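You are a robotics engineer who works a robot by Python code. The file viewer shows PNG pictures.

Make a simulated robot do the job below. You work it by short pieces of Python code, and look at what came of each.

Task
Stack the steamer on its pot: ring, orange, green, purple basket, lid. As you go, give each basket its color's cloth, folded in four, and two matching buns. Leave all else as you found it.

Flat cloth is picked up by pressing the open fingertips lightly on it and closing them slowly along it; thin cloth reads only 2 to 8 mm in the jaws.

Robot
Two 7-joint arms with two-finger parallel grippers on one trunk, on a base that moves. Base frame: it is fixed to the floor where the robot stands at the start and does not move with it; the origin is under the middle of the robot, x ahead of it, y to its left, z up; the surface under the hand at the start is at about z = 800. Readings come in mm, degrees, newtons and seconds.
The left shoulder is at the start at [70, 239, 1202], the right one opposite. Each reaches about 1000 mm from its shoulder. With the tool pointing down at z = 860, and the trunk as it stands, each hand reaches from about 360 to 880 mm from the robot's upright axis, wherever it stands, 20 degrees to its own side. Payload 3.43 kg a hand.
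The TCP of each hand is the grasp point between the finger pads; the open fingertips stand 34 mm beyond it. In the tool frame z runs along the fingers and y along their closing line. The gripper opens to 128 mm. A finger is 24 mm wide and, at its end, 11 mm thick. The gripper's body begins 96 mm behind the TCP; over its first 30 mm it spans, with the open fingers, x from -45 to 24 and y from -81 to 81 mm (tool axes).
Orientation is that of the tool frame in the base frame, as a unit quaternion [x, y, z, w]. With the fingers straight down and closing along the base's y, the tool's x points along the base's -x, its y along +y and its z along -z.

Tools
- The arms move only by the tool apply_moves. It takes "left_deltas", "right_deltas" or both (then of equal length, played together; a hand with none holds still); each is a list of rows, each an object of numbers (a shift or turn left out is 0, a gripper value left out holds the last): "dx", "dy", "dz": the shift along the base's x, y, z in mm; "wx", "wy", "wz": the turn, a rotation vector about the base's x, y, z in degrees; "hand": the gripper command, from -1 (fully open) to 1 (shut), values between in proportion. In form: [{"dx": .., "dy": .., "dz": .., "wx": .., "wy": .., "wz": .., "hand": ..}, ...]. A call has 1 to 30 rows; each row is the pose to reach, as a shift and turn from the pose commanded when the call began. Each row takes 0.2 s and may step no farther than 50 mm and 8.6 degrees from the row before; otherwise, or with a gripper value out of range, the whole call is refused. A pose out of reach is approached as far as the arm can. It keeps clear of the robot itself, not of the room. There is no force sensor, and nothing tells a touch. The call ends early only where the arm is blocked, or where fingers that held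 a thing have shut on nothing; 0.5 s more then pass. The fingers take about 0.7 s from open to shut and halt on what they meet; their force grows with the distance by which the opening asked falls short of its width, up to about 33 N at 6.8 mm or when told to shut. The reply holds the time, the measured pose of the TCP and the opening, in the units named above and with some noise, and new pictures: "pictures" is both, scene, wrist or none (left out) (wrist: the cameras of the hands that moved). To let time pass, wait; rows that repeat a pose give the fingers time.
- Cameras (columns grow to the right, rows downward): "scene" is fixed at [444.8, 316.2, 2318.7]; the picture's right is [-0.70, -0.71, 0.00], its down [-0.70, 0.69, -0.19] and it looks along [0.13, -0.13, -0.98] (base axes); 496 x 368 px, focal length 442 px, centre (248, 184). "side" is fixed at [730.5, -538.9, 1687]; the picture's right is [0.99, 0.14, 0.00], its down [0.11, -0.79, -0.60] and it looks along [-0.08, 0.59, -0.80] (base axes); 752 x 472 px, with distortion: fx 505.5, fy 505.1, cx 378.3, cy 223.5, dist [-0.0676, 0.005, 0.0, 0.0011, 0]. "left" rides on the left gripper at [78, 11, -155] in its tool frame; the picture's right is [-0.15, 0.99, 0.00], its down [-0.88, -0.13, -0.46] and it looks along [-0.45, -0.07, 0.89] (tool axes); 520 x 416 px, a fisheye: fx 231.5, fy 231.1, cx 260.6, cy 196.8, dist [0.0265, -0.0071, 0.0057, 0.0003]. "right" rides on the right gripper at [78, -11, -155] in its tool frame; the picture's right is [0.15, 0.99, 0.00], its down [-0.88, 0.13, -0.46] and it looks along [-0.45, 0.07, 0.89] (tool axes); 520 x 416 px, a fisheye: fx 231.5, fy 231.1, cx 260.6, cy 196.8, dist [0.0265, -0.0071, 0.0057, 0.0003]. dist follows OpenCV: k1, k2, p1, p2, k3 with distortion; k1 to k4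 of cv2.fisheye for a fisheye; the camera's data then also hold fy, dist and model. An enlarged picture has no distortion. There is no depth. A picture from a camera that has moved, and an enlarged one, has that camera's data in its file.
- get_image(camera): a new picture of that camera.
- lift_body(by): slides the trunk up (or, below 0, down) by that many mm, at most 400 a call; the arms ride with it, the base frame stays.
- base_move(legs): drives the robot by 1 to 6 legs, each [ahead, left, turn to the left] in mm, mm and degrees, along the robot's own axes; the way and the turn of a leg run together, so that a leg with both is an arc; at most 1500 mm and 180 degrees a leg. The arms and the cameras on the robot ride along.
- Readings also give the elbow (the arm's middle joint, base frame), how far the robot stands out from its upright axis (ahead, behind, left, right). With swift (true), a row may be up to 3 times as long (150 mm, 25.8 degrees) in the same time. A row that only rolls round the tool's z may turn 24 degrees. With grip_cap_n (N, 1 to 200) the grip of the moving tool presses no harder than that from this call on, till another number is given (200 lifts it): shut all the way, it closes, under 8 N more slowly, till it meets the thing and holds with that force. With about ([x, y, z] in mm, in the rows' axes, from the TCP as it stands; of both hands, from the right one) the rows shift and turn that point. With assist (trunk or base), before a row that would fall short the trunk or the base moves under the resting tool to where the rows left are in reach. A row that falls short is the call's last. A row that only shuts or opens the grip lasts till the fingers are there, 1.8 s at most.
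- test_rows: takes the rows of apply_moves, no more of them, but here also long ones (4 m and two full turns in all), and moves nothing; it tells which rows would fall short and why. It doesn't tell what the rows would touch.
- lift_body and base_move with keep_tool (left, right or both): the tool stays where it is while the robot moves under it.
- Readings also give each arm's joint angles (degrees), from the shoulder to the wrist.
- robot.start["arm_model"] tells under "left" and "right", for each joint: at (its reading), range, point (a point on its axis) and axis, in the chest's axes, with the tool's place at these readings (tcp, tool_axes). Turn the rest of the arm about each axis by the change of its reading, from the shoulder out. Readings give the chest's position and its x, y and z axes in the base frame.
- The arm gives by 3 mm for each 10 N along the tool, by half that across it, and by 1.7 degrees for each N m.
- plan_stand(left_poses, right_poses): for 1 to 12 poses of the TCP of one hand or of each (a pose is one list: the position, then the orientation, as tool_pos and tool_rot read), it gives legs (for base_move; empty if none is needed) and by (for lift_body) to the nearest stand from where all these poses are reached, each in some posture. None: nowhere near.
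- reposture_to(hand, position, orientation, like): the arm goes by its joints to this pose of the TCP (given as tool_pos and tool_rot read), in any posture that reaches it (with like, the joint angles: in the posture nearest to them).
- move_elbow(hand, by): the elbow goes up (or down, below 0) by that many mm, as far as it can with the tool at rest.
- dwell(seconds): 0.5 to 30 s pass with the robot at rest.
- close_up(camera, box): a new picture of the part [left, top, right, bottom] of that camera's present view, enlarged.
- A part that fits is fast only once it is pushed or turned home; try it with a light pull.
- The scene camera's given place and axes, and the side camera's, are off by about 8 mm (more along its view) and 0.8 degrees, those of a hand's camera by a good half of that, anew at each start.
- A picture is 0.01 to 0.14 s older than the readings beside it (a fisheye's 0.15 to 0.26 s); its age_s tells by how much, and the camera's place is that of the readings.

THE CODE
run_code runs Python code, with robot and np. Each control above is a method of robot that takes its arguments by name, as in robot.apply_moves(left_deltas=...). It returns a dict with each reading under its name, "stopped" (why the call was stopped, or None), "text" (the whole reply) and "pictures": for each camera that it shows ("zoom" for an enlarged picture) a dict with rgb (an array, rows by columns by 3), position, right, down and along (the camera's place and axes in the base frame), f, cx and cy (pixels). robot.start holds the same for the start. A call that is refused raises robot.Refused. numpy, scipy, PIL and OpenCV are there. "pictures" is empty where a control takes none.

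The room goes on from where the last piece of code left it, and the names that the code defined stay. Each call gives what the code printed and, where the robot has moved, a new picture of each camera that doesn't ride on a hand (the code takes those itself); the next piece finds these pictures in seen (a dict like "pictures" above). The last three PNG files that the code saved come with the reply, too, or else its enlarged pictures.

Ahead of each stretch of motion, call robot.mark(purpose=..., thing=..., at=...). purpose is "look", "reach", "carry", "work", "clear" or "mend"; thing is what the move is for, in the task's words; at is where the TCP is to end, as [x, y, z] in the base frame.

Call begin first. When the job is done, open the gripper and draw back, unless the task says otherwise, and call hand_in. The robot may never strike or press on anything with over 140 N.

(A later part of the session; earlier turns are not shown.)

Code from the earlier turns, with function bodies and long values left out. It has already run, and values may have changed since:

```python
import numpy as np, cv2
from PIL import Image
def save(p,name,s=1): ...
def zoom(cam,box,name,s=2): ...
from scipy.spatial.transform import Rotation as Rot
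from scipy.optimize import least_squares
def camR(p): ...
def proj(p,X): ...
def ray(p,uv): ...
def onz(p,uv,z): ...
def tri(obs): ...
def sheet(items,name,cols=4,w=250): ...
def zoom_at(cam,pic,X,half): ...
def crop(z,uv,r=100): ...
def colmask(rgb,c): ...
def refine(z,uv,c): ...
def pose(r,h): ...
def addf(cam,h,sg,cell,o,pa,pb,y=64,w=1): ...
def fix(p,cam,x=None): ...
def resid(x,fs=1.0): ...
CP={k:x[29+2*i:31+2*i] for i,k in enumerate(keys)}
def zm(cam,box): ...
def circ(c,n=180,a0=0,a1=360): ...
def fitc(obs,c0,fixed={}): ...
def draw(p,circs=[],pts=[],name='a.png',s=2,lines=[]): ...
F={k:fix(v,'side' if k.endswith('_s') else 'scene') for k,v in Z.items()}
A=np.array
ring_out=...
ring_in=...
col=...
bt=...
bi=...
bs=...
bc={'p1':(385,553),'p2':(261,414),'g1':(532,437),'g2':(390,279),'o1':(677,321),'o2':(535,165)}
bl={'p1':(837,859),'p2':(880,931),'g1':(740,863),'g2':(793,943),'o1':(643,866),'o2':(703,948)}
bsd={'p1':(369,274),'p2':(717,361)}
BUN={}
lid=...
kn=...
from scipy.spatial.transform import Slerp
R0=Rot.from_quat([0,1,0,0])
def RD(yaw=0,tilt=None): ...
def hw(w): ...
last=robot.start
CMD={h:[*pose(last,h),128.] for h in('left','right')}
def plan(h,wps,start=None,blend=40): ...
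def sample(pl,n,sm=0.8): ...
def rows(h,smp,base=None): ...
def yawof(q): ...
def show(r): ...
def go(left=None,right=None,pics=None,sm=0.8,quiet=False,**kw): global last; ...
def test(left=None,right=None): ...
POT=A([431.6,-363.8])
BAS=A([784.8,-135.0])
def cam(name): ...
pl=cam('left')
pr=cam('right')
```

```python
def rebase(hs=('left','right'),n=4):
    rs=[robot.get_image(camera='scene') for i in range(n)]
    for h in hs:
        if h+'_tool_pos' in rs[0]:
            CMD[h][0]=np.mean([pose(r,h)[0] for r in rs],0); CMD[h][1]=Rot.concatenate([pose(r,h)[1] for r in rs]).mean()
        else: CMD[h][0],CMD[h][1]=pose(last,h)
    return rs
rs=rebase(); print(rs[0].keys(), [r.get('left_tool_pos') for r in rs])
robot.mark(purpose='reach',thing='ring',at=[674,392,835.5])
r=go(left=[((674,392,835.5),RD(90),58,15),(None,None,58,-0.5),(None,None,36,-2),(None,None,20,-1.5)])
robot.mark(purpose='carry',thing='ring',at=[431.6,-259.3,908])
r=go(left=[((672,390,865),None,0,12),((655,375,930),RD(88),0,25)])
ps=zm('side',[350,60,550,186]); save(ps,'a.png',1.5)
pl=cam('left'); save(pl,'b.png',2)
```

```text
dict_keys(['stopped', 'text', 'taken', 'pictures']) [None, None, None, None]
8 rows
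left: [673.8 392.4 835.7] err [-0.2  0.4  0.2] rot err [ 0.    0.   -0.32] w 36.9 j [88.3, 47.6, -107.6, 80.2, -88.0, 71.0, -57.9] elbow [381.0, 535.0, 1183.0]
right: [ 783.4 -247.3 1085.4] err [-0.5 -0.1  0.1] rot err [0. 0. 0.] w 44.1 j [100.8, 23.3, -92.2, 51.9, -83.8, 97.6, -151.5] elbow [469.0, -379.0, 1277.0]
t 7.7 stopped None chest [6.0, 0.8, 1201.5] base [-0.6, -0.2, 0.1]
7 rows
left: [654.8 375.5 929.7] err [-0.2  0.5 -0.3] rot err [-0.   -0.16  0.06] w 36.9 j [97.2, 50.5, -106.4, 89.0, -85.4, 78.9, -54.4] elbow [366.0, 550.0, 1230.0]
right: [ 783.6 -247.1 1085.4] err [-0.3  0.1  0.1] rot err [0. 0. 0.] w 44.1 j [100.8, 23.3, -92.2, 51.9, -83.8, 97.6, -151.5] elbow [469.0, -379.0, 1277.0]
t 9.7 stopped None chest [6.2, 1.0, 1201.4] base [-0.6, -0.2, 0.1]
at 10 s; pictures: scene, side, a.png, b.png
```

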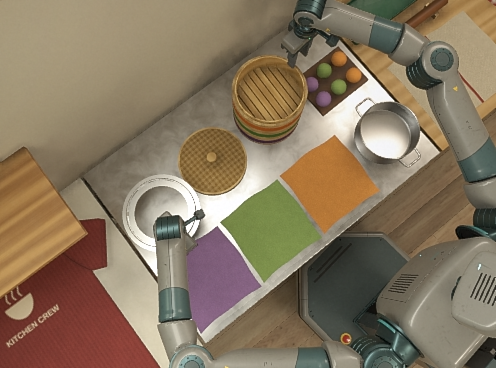

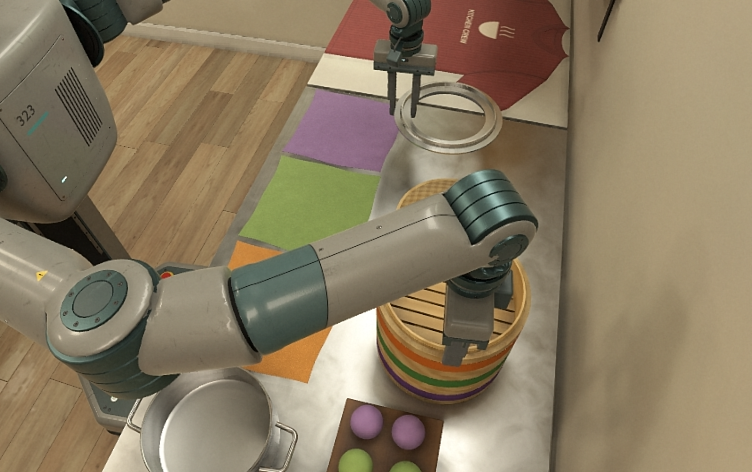

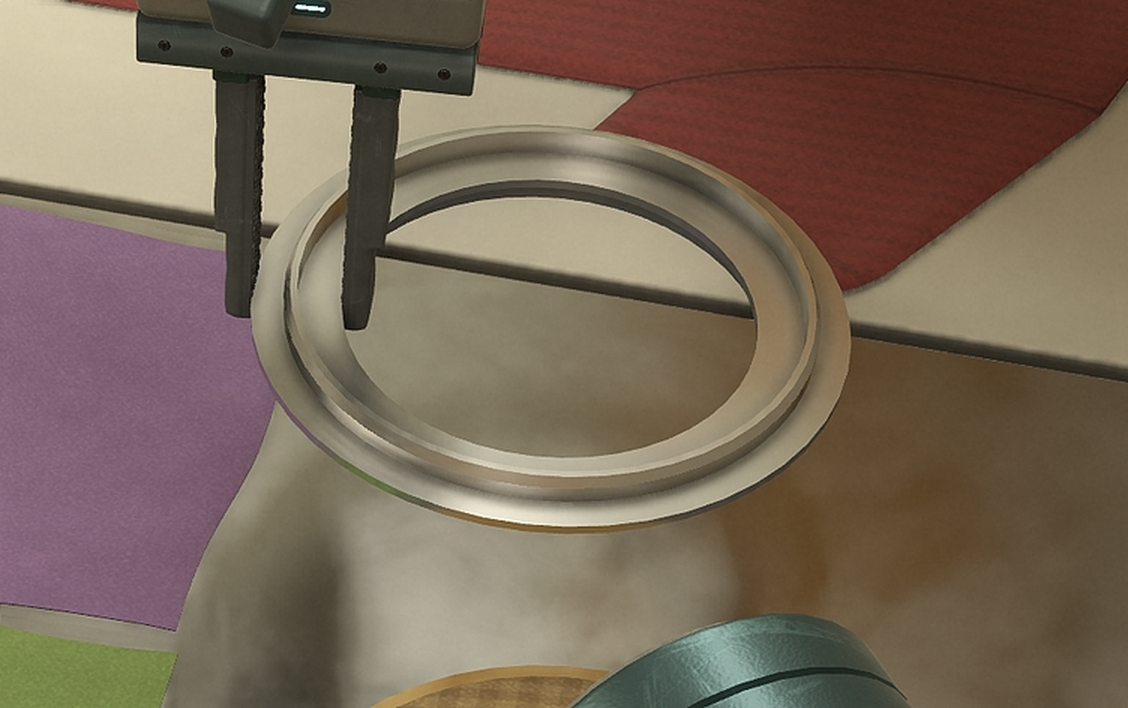

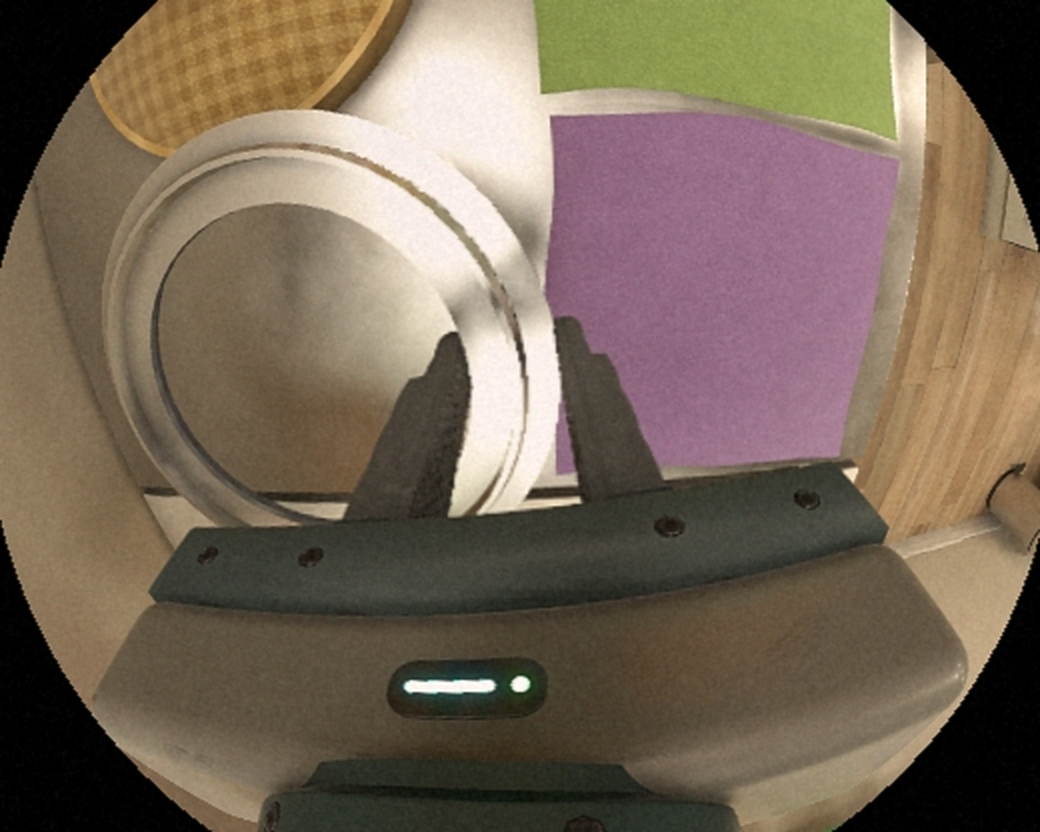

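```python
def circ3(c,rad,dz=0,ang=None):
    a=np.radians(np.arange(0,360,4) if ang is None else ang); Rm=Rot.from_rotvec(np.radians([c[3],c[4],0]))
    return c[:3]+Rm.apply(np.stack([rad*np.cos(a),rad*np.sin(a),np.full(len(a),dz)],1))
def fit3(obs,c0,free=(0,1,2,3,4)):
    c0=A(c0,float); free=list(free)
    def f(y):
        c=c0.copy(); c[free]=y; Rm=Rot.from_rotvec(np.radians([c[3],c[4],0])); n=Rm.apply([0,0,1]); r=[]
        for p,uv,rad,dz in obs:
            d=ray(p,uv); o=c[:3]+n*dz; t=((o-p['position'])@n)/(d@n); W=p['position']+d*t[:,None]; r+=list(np.linalg.norm(W-o,axis=1)-rad)
        return A(r)
    s=least_squares(f,c0[free],loss='cauchy',f_scale=0.6); c=c0.copy(); c[free]=s.x; return c,float(np.median(np.abs(f(s.x))))
def snap(p,c,rad,dz=0,ang=None,k=4,thr=4):
    from scipy.ndimage import map_coordinates,gaussian_filter
    im=gaussian_filter(p['rgb'].astype(float),(0.7,0.7,0)); ang=np.arange(0,360,4.) if ang is None else A(ang,float)
    U=proj(p,circ3(c,rad,dz,ang)); U2=proj(p,circ3(c,rad,dz,ang+.5)); T=U2-U; T/=np.linalg.norm(T,axis=1,keepdims=True); N=np.stack([-T[:,1],T[:,0]],1); out=[]; H,W=im.shape[:2]; ts=np.arange(-k,k+.01,.25)
    for u,n,t in zip(U,N,T):
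        if not(k+2<u[0]<W-k-2 and k+2<u[1]<H-k-2): continue
        pr_=0
        for e in(-1.5,0,1.5):
            q=u+ts[:,None]*n+e*t-0.5; pr_=pr_+np.stack([map_coordinates(im[...,j],[q[:,1],q[:,0]],order=1) for j in range(3)],1)/3
        g=np.linalg.norm(np.gradient(pr_,axis=0),axis=1)*4; i=np.argmax(g)
        if g[i]>thr and 0<i<len(ts)-1: out.append(u+n*ts[i])
    return A(out).reshape(-1,2)
def draw3(p,cs,name=None,s=2):
    im=cv2.resize(p['rgb'].astype(np.uint8),None,fx=s,fy=s,interpolation=cv2.INTER_CUBIC); cols=[(255,0,0),(0,255,255),(0,0,255),(255,0,255),(0,255,0)]
    for i,(c,rad,dz) in enumerate(cs):
        for u,v in proj(p,circ3(A(c,float),rad,dz))*s:
            if abs(u)<5000 and abs(v)<5000: cv2.circle(im,(int(u),int(v)),1,cols[i%5],-1)
    if name: Image.fromarray(im).save(name)
    return im
pc=zm('scene',[110,165,220,260])
p,q=pose(last,'left'); c=np.r_[p+q.apply([0,-104.5,23.5]),0,0]; print('expected',c)
c,e=fit3([(ps,A([(757,325),(575,458),(540,181),(450,196)])/1.5,85.4,0),(pl,A([(282,203),(156,325),(200,235),(380,236)])/2,85.4,0),(ps,A([(850,340),(251,310),(560,526)])/1.5,124.4,0)],c); print(c,e)
for it in range(2):
    c,e=fit3([(pp,snap(pp,c,rad,k=k),rad,0) for pp,k in((ps,4),(pl,2.5),(pc,5)) for rad in(85.4,124.4)],c); print(c,e)
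print('in tool',q.inv().apply(c[:3]-p))
draw3(ps,[(c,85.4,0),(c,124.4,0)],'a.png',1.5);draw3(pc,[(c,85.4,0),(c,124.4,0)],'b.png',2);draw3(pl,[(c,85.4,0),(c,124.4,0)],'c.png',2)
ring_t=q.inv().apply(c[:3]-p); ring_n=q.inv().apply(Rot.from_rotvec(np.radians([c[3],c[4],0])).apply([0,0,1]))
```

```text
expected [759.31 371.95 906.5    0.     0.  ]
[759.69 373.08 903.69  -0.71   0.79] 0.4822107103458393
[759.63 371.88 905.67  -0.15   0.13] 0.5116256989367969
[759.65 371.9  905.8   -0.01   0.14] 0.517434870769705
in tool [   0.04 -104.84   24.2 ]
at 10 s; pictures: a.png, b.png, c.png
```

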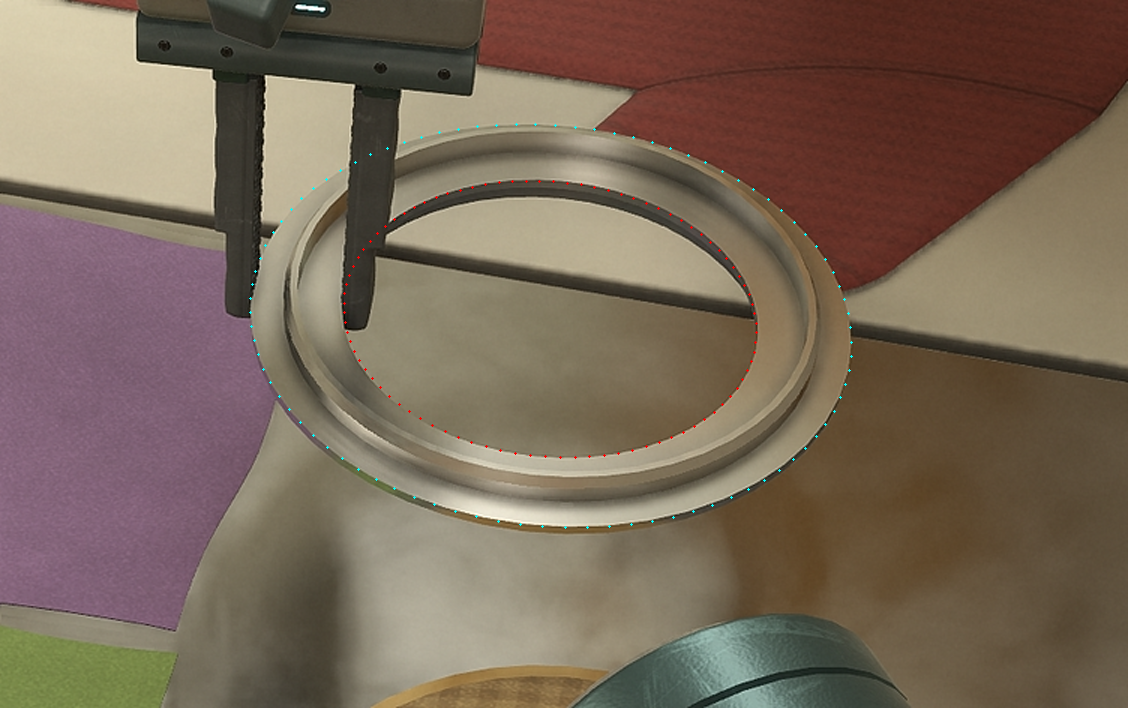

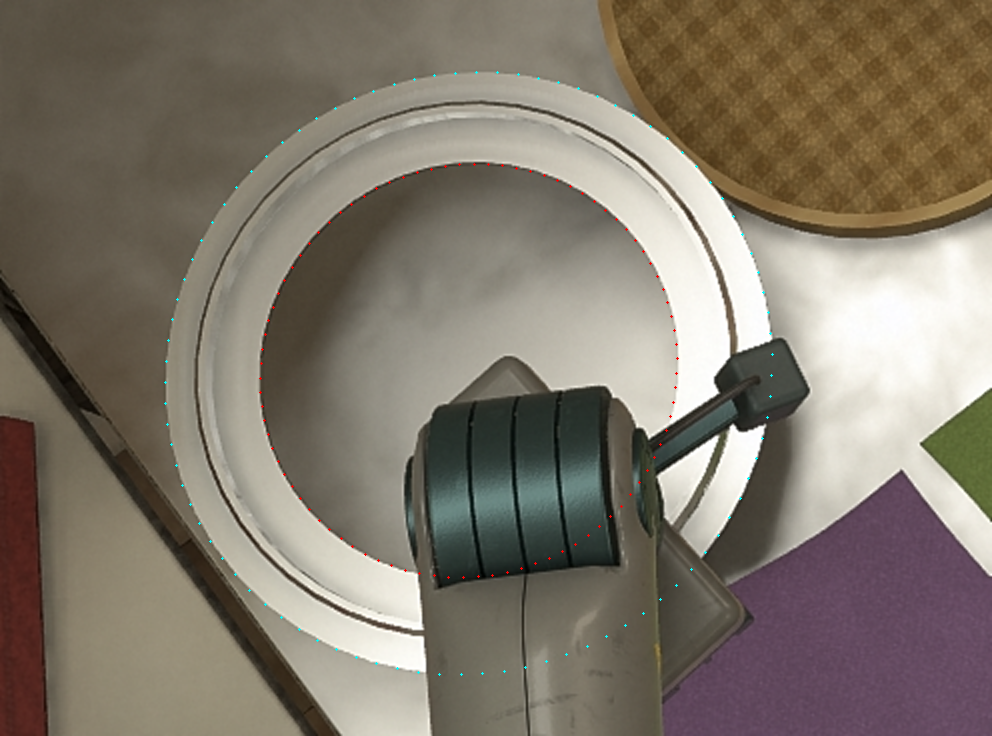

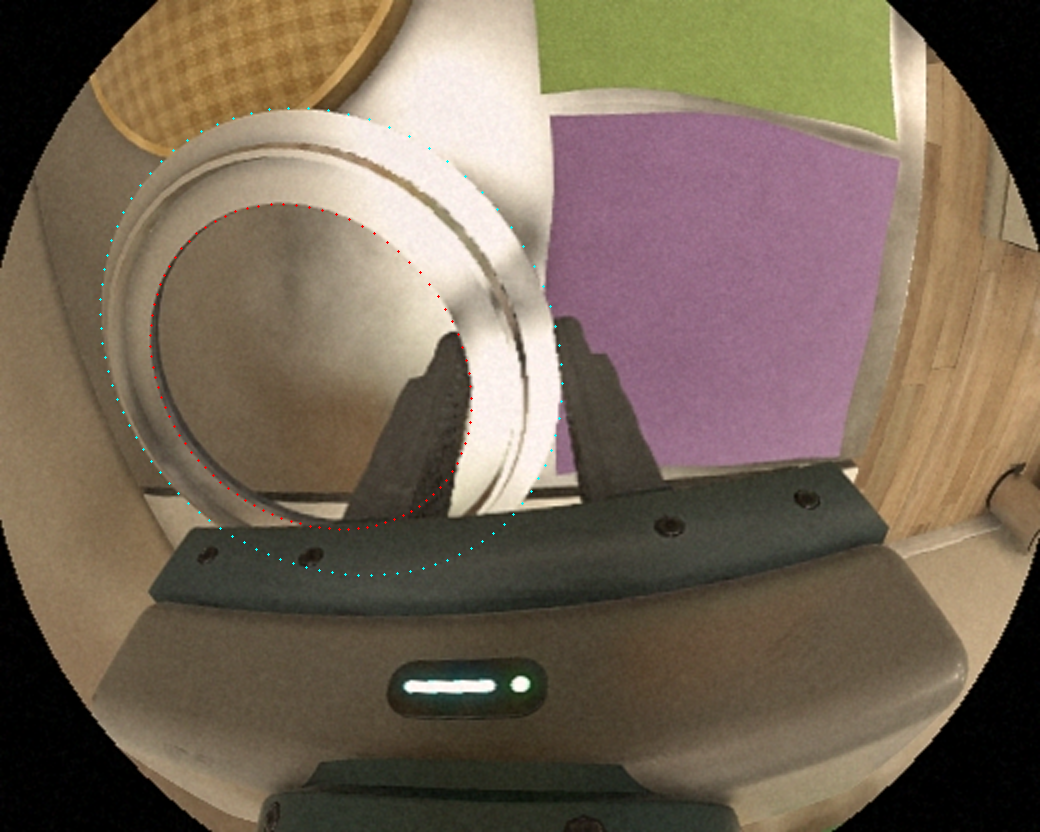

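```python
wp=[((540,290,940),RD(72),0,38),((445,60,940),RD(36),0,38),((431.6,-200,938),RD(4),0,34),((431.6,-259,932),RD(0),0,20)]
test(left=[(w[0],w[1]) for w in wp]+[((431.6,-259,909),RD(0))])
r=go(left=wp,sm=1.5)
ps=zm('side',[115,340,325,472]); pl=cam('left'); pc=zm('scene',[335,90,445,172])
p,q=pose(last,'left'); c=np.r_[p+q.apply(ring_t),0,0]; print('expected',c)
for it in range(2):
    c,e=fit3([(pp,snap(pp,c,rad,k=k),rad,0) for pp,k in((ps,5),(pl,2.5),(pc,5)) for rad in(85.4,124.4)],c); print(c,e)
cp=np.r_[POT,881.6,0,0]
draw3(ps,[(c,85.4,0),(c,124.4,0),(cp,102,0)],'a.png',1.5);draw3(pl,[(c,85.4,0),(c,124.4,0),(cp,102,0)],'c.png',2)
```

```text
every row is in reach
23 rows
left: [ 431.7 -259.1  931.9] err [ 0.1 -0.1 -0.1] rot err [ 0.11 -0.23  0.  ] w 36.9 j [93.8, -18.3, -98.6, 85.0, -85.9, 80.7, -77.3] elbow [466.0, 74.0, 1223.0]
right: [ 783.9 -249.2 1085.4] err [ 0.  -2.   0.1] rot err [0.11 0.   0.  ] w 44.1 j [101.5, 23.1, -93.9, 51.6, -82.5, 96.9, -151.7] elbow [469.0, -378.0, 1280.0]
t 15.6 stopped None chest [6.0, -2.3, 1201.4] base [-0.6, -0.2, 0.1]
expected [ 431.76 -363.9   907.49    0.      0.  ]
[ 431.11 -364.75  907.36    0.88   -0.74] 0.5648271047207558
[ 431.11 -364.78  907.32    0.83   -0.67] 0.5748686087538175
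at 16 s; pictures: scene, side, a.png, c.png
```

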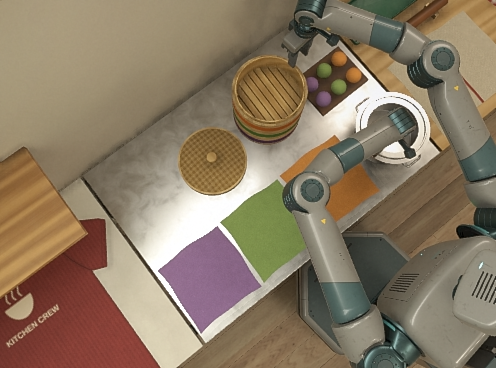

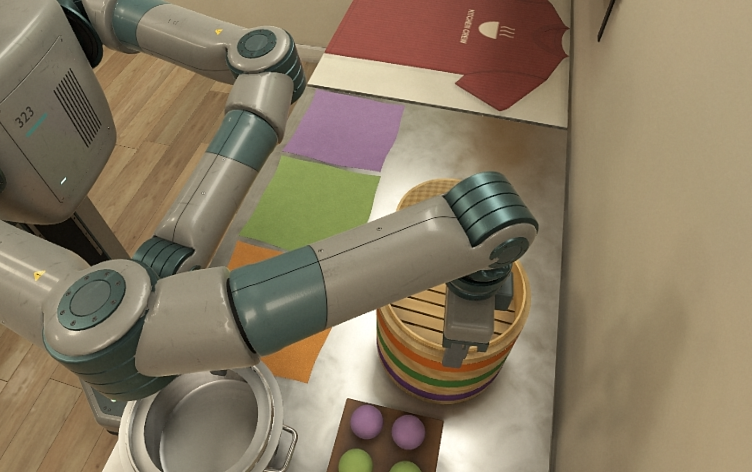

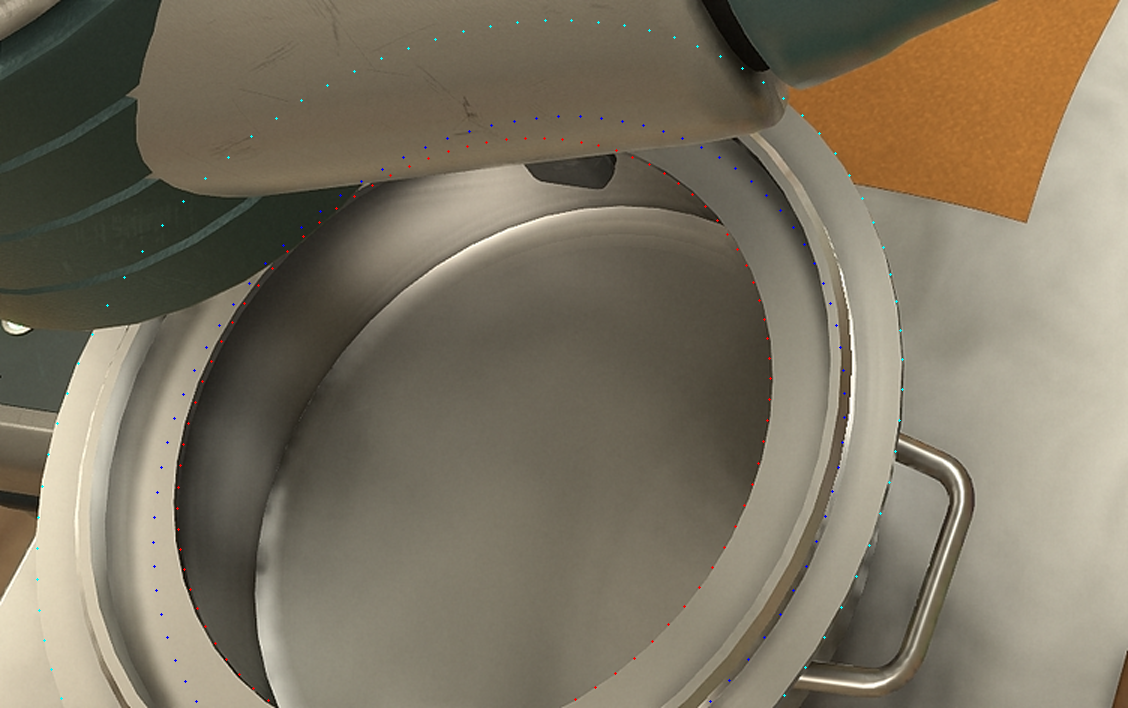

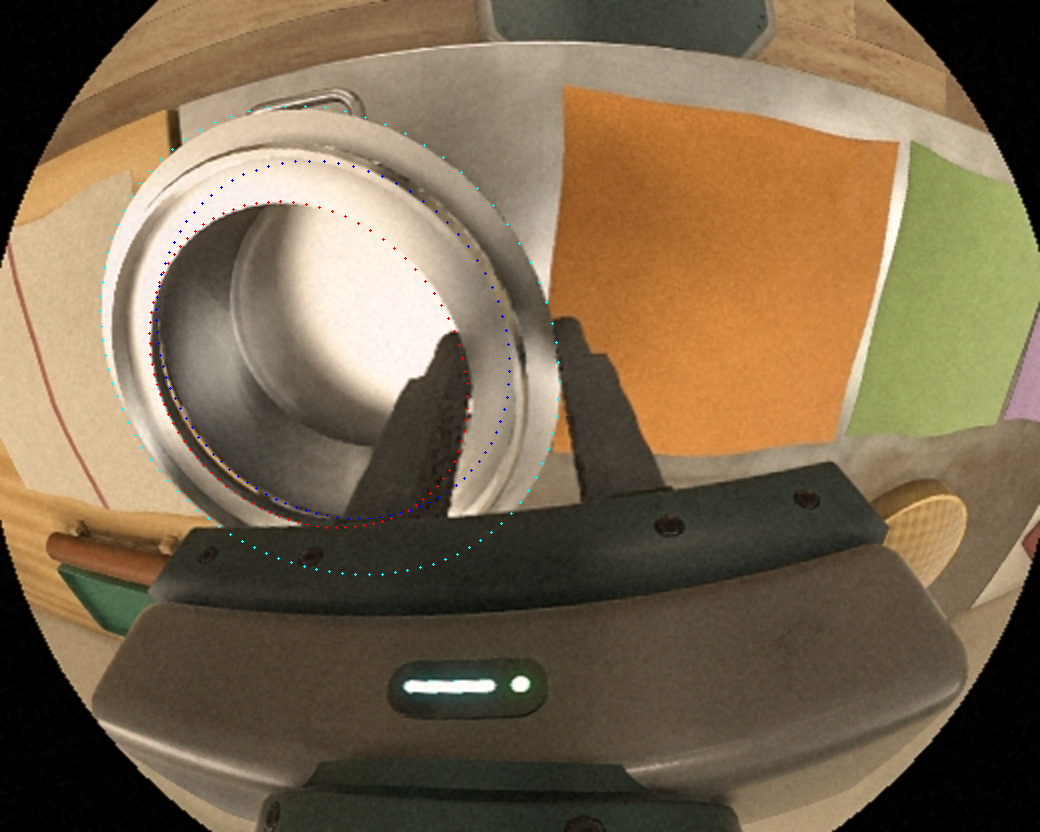

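```python
r=go(left=[((431.9,-258.6,922),RD(0),0,8),((431.9,-258.6,909),RD(0),0,4)])
ps=zm('side',[115,340,325,472]); pl=cam('left'); pc=zm('scene',[335,90,445,172])
p,q=pose(last,'left'); c=np.r_[p+q.apply(ring_t),0,0]; print('expected',c)
for it in range(2):
    c,e=fit3([(pp,snap(pp,c,rad,k=k),rad,0) for pp,k in((ps,5),(pl,2.5),(pc,5)) for rad in(85.4,124.4)],c); print(c,e)
draw3(ps,[(c,85.4,0),(c,124.4,0)],'a.png',1.5)
```

```text
6 rows
left: [ 432.2 -258.3  910.9] err [0.3 0.3 1.9] rot err [-0.23  0.   -0.11] w 36.9 j [92.0, -18.2, -100.2, 84.8, -87.4, 79.2, -77.4] elbow [467.0, 75.0, 1210.0]
right: [ 783.8 -249.1 1085.5] err [-0.1 -1.9  0.2] rot err [0.11 0.   0.  ] w 44.1 j [101.5, 23.1, -93.9, 51.6, -82.5, 96.9, -151.7] elbow [468.9, -378.0, 1281.0]
t 17.0 stopped None chest [5.9, -2.2, 1201.4] base [-0.6, -0.2, 0.1]
expected [ 431.95 -363.24  887.12    0.      0.  ]
[ 431.56 -363.84  886.39    0.44   -0.59] 0.5209381837150389
[ 431.56 -363.92  886.32    0.45   -0.62] 0.4977078213061219
at 17 s; pictures: scene, side, a.png
```

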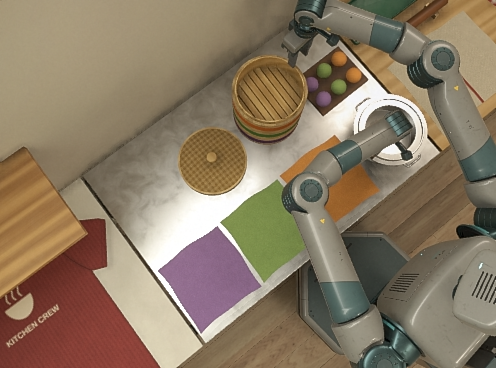

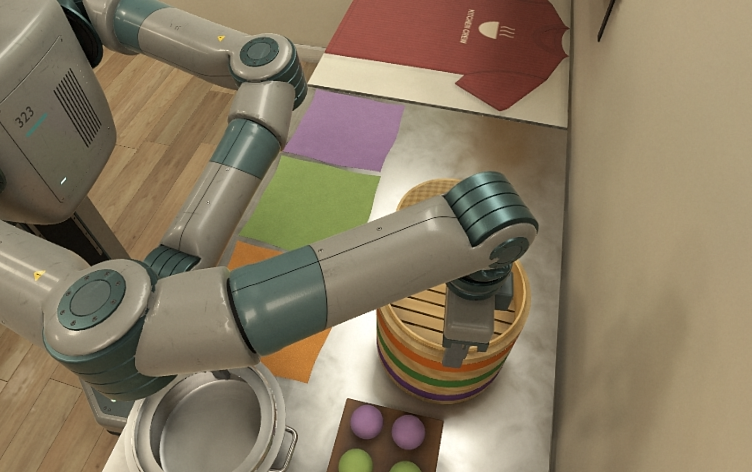

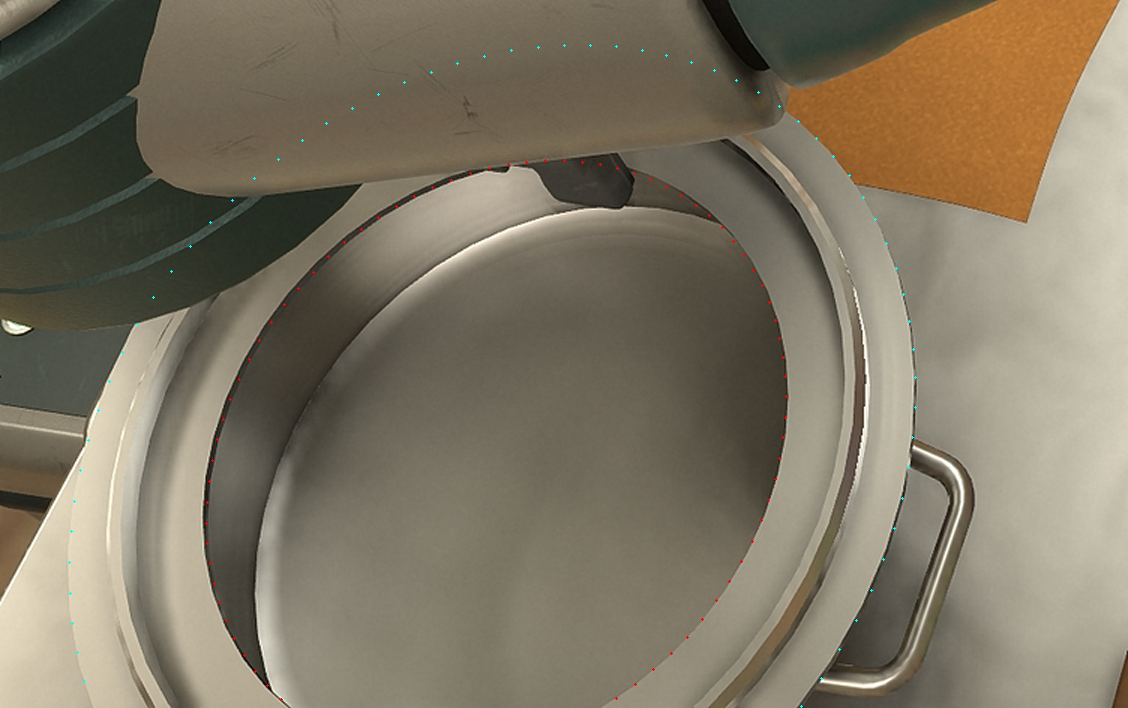

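```python
robot.mark(purpose='clear',thing='ring',at=[365,-70,950])
r=go(left=[((431.9,-258.6,910.5),RD(0),54,-2.5),(None,None,54,-0.7),((431,-257,962),RD(0),54,20),((365,-70,955),RD(-8),44,38)])
CMD['right'][0],CMD['right'][1]=pose(last,'right')
robot.mark(purpose='reach',thing='orange basket',at=[784.8,-246.5,1005])
r=go(right=[((784.8,-246.5,1050),RD(0),44,25),((784.8,-246.5,1005),RD(0),44,18)])
ps=zm('side',[115,340,325,472]); pc=zm('scene',[335,90,445,172])
c=A([431.6,-363.8,886.4,0,0])
for it in range(2):
    c,e=fit3([(pp,snap(pp,c,rad,k=k),rad,0) for pp,k in((ps,5),(pc,5)) for rad in(85.4,124.4)],c,free=(0,1,2)); print(c,e)
RINGC=c.copy()
pr=cam('right'); cb=np.r_[BAS,1013.6,0,0]; draw3(pr,[(cb,104.6,0),(cb,118.8,-11.2)],'a.png',2); draw3(pc,[(c,85.4,0),(c,124.4,0)],'b.png',2)
```

```text
12 rows
left: [365.  -69.7 955. ] err [0.  0.3 0. ] rot err [-0.35 -0.09 -0.26] w 43.8 j [97.9, 3.8, -98.3, 124.6, -88.4, 79.0, -68.2] elbow [496.0, 236.0, 1255.0]
right: [ 783.8 -249.3 1085.4] err [-0.1 -2.1  0.1] rot err [0.11 0.   0.  ] w 44.1 j [101.5, 23.1, -93.9, 51.5, -82.5, 97.0, -151.8] elbow [469.0, -378.0, 1280.0]
t 20.0 stopped None chest [5.7, -1.3, 1200.5] base [-0.6, -0.2, 0.1]
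5 rows
left: [365.1 -69.5 955. ] err [0.1 0.5 0. ] rot err [-0.23  0.02 -0.26] w 43.8 j [97.9, 3.8, -98.3, 124.5, -88.2, 79.1, -68.3] elbow [496.0, 235.0, 1255.0]
right: [ 784.7 -243.8 1005.2] err [-0.1  2.7  0.2] rot err [ 0.23 -0.11 -0.34] w 44.1 j [95.5, 24.4, -94.5, 55.0, -84.7, 90.6, -149.2] elbow [472.0, -387.0, 1237.0]
t 22.3 stopped None chest [5.7, -1.1, 1200.5] base [-0.6, -0.2, 0.1]
[ 431.22 -364.28  885.96    0.      0.  ] 0.39548219849272925
[ 431.19 -364.3   885.9     0.      0.  ] 0.3859405491128598
at 22 s; pictures: scene, side, a.png, b.png
```

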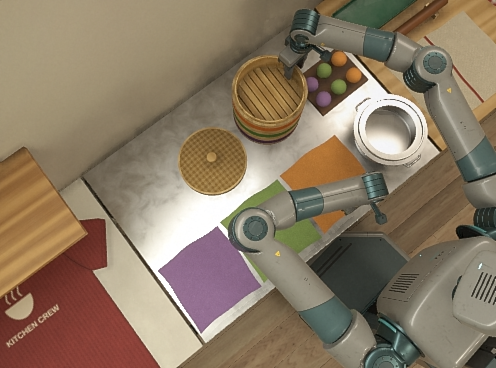

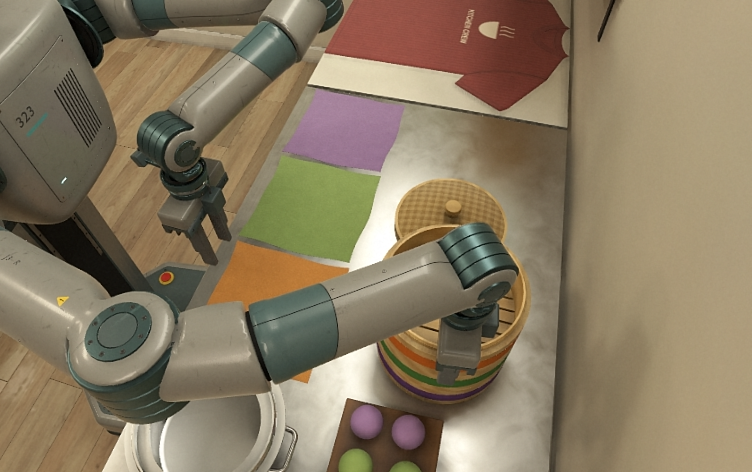

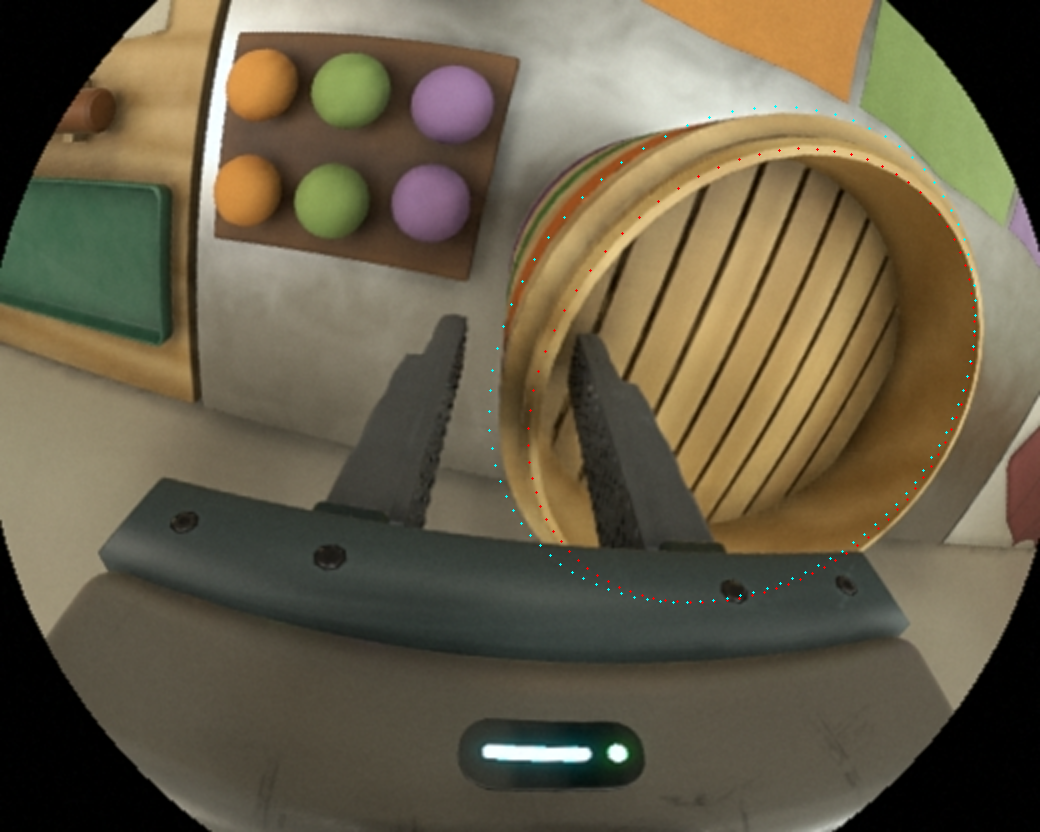

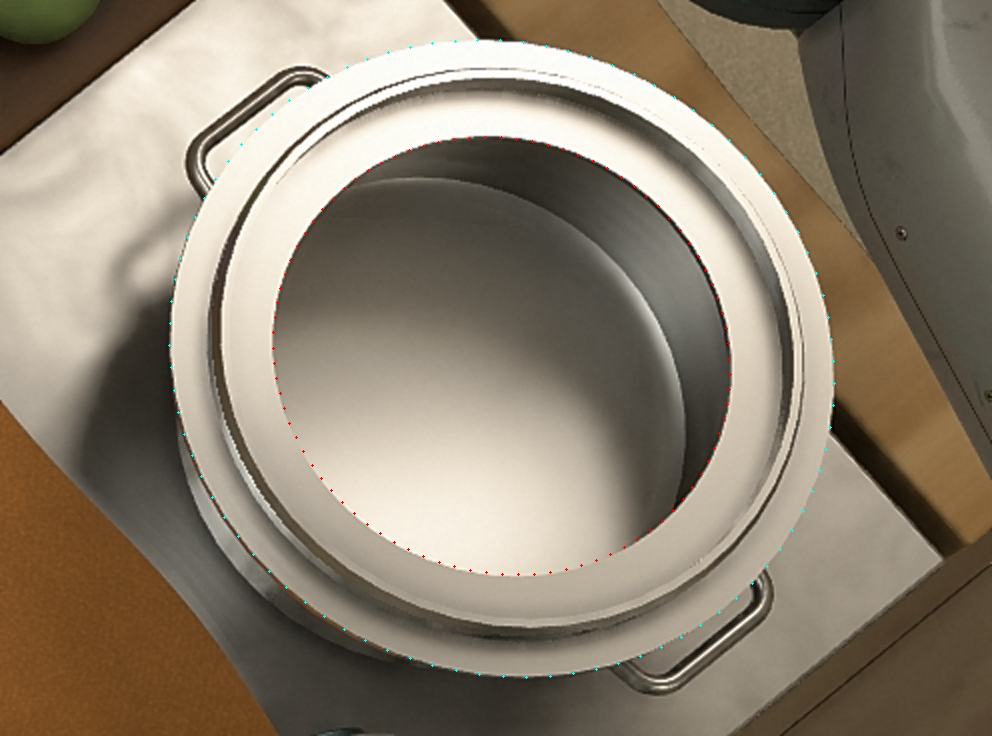

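```python
CMD['right'][0],CMD['right'][1]=pose(last,'right')[0],RD(0)
c,e=fit3([(pr,A([(585,272),(640,218),(800,155),(900,183),(975,310),(930,475)])/2,104.6,0),(pr,A([(502,370),(560,207),(790,113),(700,125),(880,133)])/2,118.8,-11.2)],cb,free=(0,1,2)); print(c,e)
p,q=pose(last,'right')
print(proj(pr,[p+q.apply([a,b,34]) for a in(12,-12) for b in(22,-22)])*2)
```

```text
[ 787.82 -138.42 1017.54    0.      0.  ] 0.33059419057288153
[[576.9  330.95]
 [469.58 316.08]
 [566.01 382.94]
 [463.85 369.54]]
at 22 s; pictures: none, as the robot has not moved
```

```python
z=zm('right',[200,130,340,242]); im=draw3(z,[(cb,104.6,0),(cb,108.4,0),(cb,118.8,-11.2)],None,2)
for X in [p+q.apply([a,b,34]) for a in(12,-12) for b in(22,-22)]:
    u,v=proj(z,X)[0]*2; cv2.circle(im,(int(u),int(v)),3,(0,255,0),-1)
Image.fromarray(im).save('a.png')
pc=zm('scene',[215,40,335,140]); draw3(pc,[(cb,104.6,0),(cb,118.8,-11.2)],'b.png',2)
```

```text
at 22 s; pictures: a.png, b.png
```

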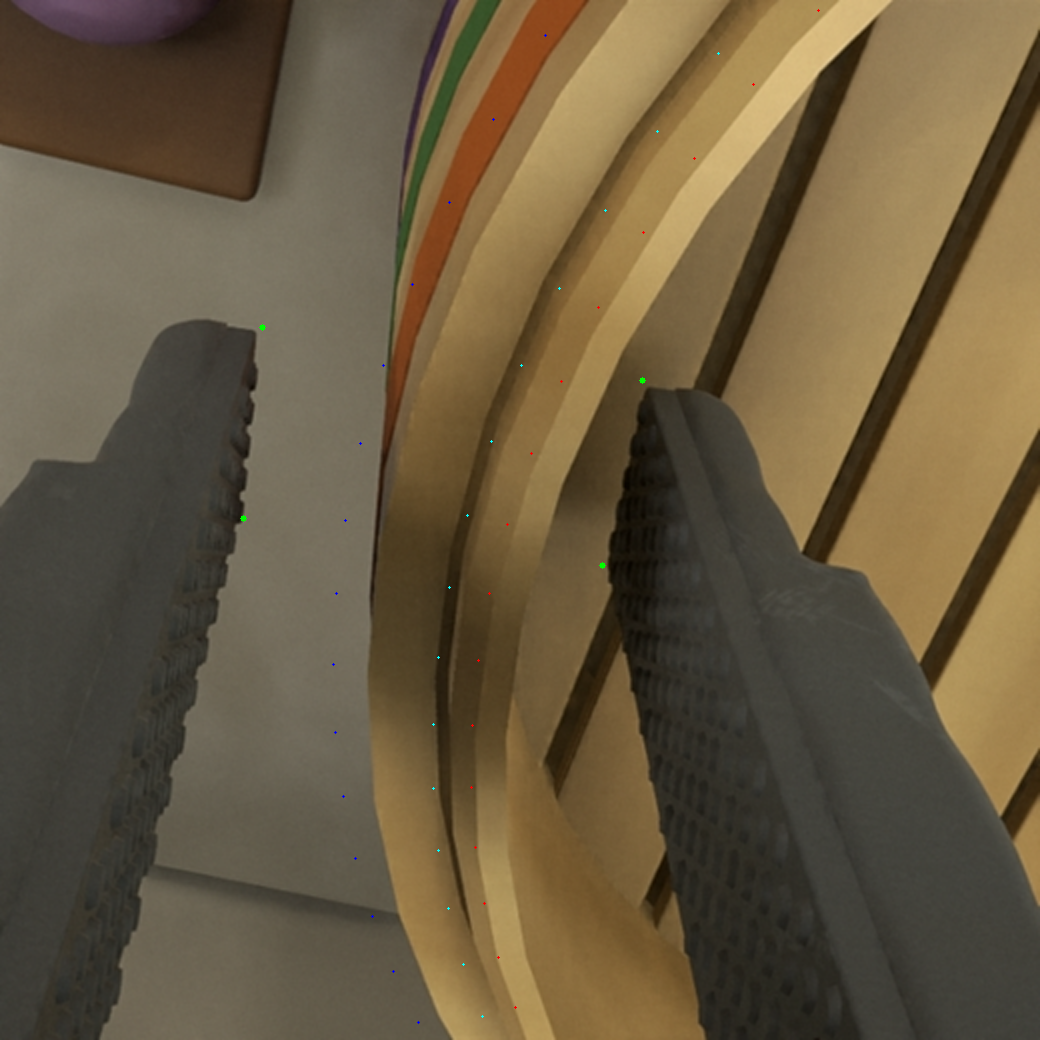

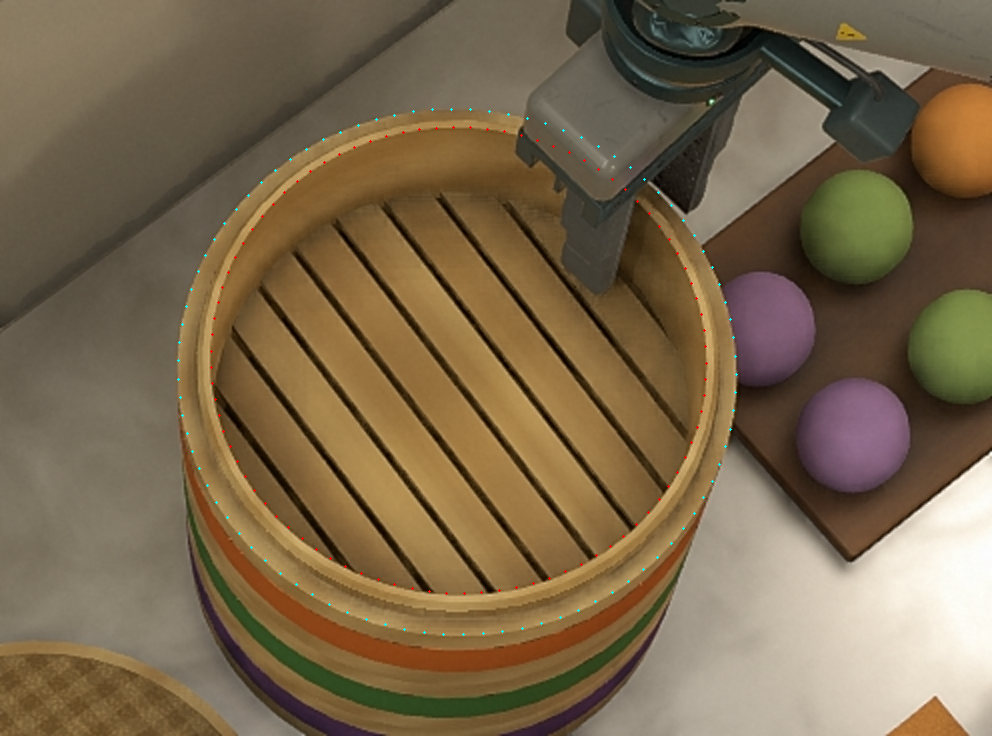

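```python
r=go(right=[((784.8,-243.4,1005),RD(0),14,-3),(None,None,0,-1.5)])
robot.mark(purpose='carry',thing='orange basket',at=[431.2,-475.5,957])
r=go(right=[((784.8,-243.4,1020),RD(0),0,7),((780,-246,1055),RD(0),0,16)])
ps=zm('side',[340,200,600,363]); pc=zm('scene',[215,30,335,130]); pr=cam('right')
p,q=pose(last,'right'); c=np.r_[p+q.apply([0,111.2,-8.6]),0,0]; print('expected',c)
for it in range(3):
    c,e=fit3([(pp,snap(pp,c,rad,dz,k=k),rad,dz) for pp,k in((ps,4),(pr,3),(pc,5)) for rad,dz in((104.6,0),(118.8,-11.2))],c); print(c,e)
draw3(ps,[(c,104.6,0),(c,118.8,-11.2)],'a.png',1.5);draw3(pc,[(c,104.6,0),(c,118.8,-11.2)],'b.png',2);draw3(pr,[(c,104.6,0),(c,118.8,-11.2)],'c.png',2)
```

```text
6 rows
left: [365.  -69.7 955. ] err [0.  0.3 0. ] rot err [-0.23  0.02 -0.26] w 43.8 j [97.9, 3.8, -98.3, 124.5, -88.2, 79.1, -68.3] elbow [496.0, 235.0, 1255.0]
right: [ 785.2 -243.9 1005.3] err [ 0.4 -0.5  0.3] rot err [ 0.    0.11 -0.34] w 12.9 j [95.5, 24.1, -94.6, 54.6, -84.7, 90.8, -149.3] elbow [473.0, -385.0, 1237.0]
t 24.1 stopped None chest [5.6, -1.2, 1200.5] base [-0.6, -0.2, 0.1]
6 rows
left: [365.1 -69.7 955. ] err [0.1 0.3 0. ] rot err [-0.23  0.02 -0.26] w 43.8 j [97.9, 3.8, -98.3, 124.5, -88.2, 79.1, -68.3] elbow [496.0, 235.0, 1255.0]
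right: [ 780.  -247.2 1055.1] err [ 0.  -1.2  0.1] rot err [ 0.34  0.23 -0.34] w 12.9 j [99.0, 24.5, -93.4, 54.7, -83.3, 94.8, -149.5] elbow [469.0, -388.0, 1262.0]
t 25.8 stopped None chest [5.9, -1.3, 1200.5] base [-0.6, -0.2, 0.1]
expected [ 780.7  -136.06 1064.37    0.      0.  ]
[ 778.65 -137.6  1064.91    0.52   -0.24] 0.45715379383095467
[ 778.58 -137.75 1064.8     0.61   -0.31] 0.3618762928405346
[ 778.55 -137.77 1064.78    0.65   -0.32] 0.3798936160650328
at 26 s; pictures: scene, side, a.png, b.png, c.png
```

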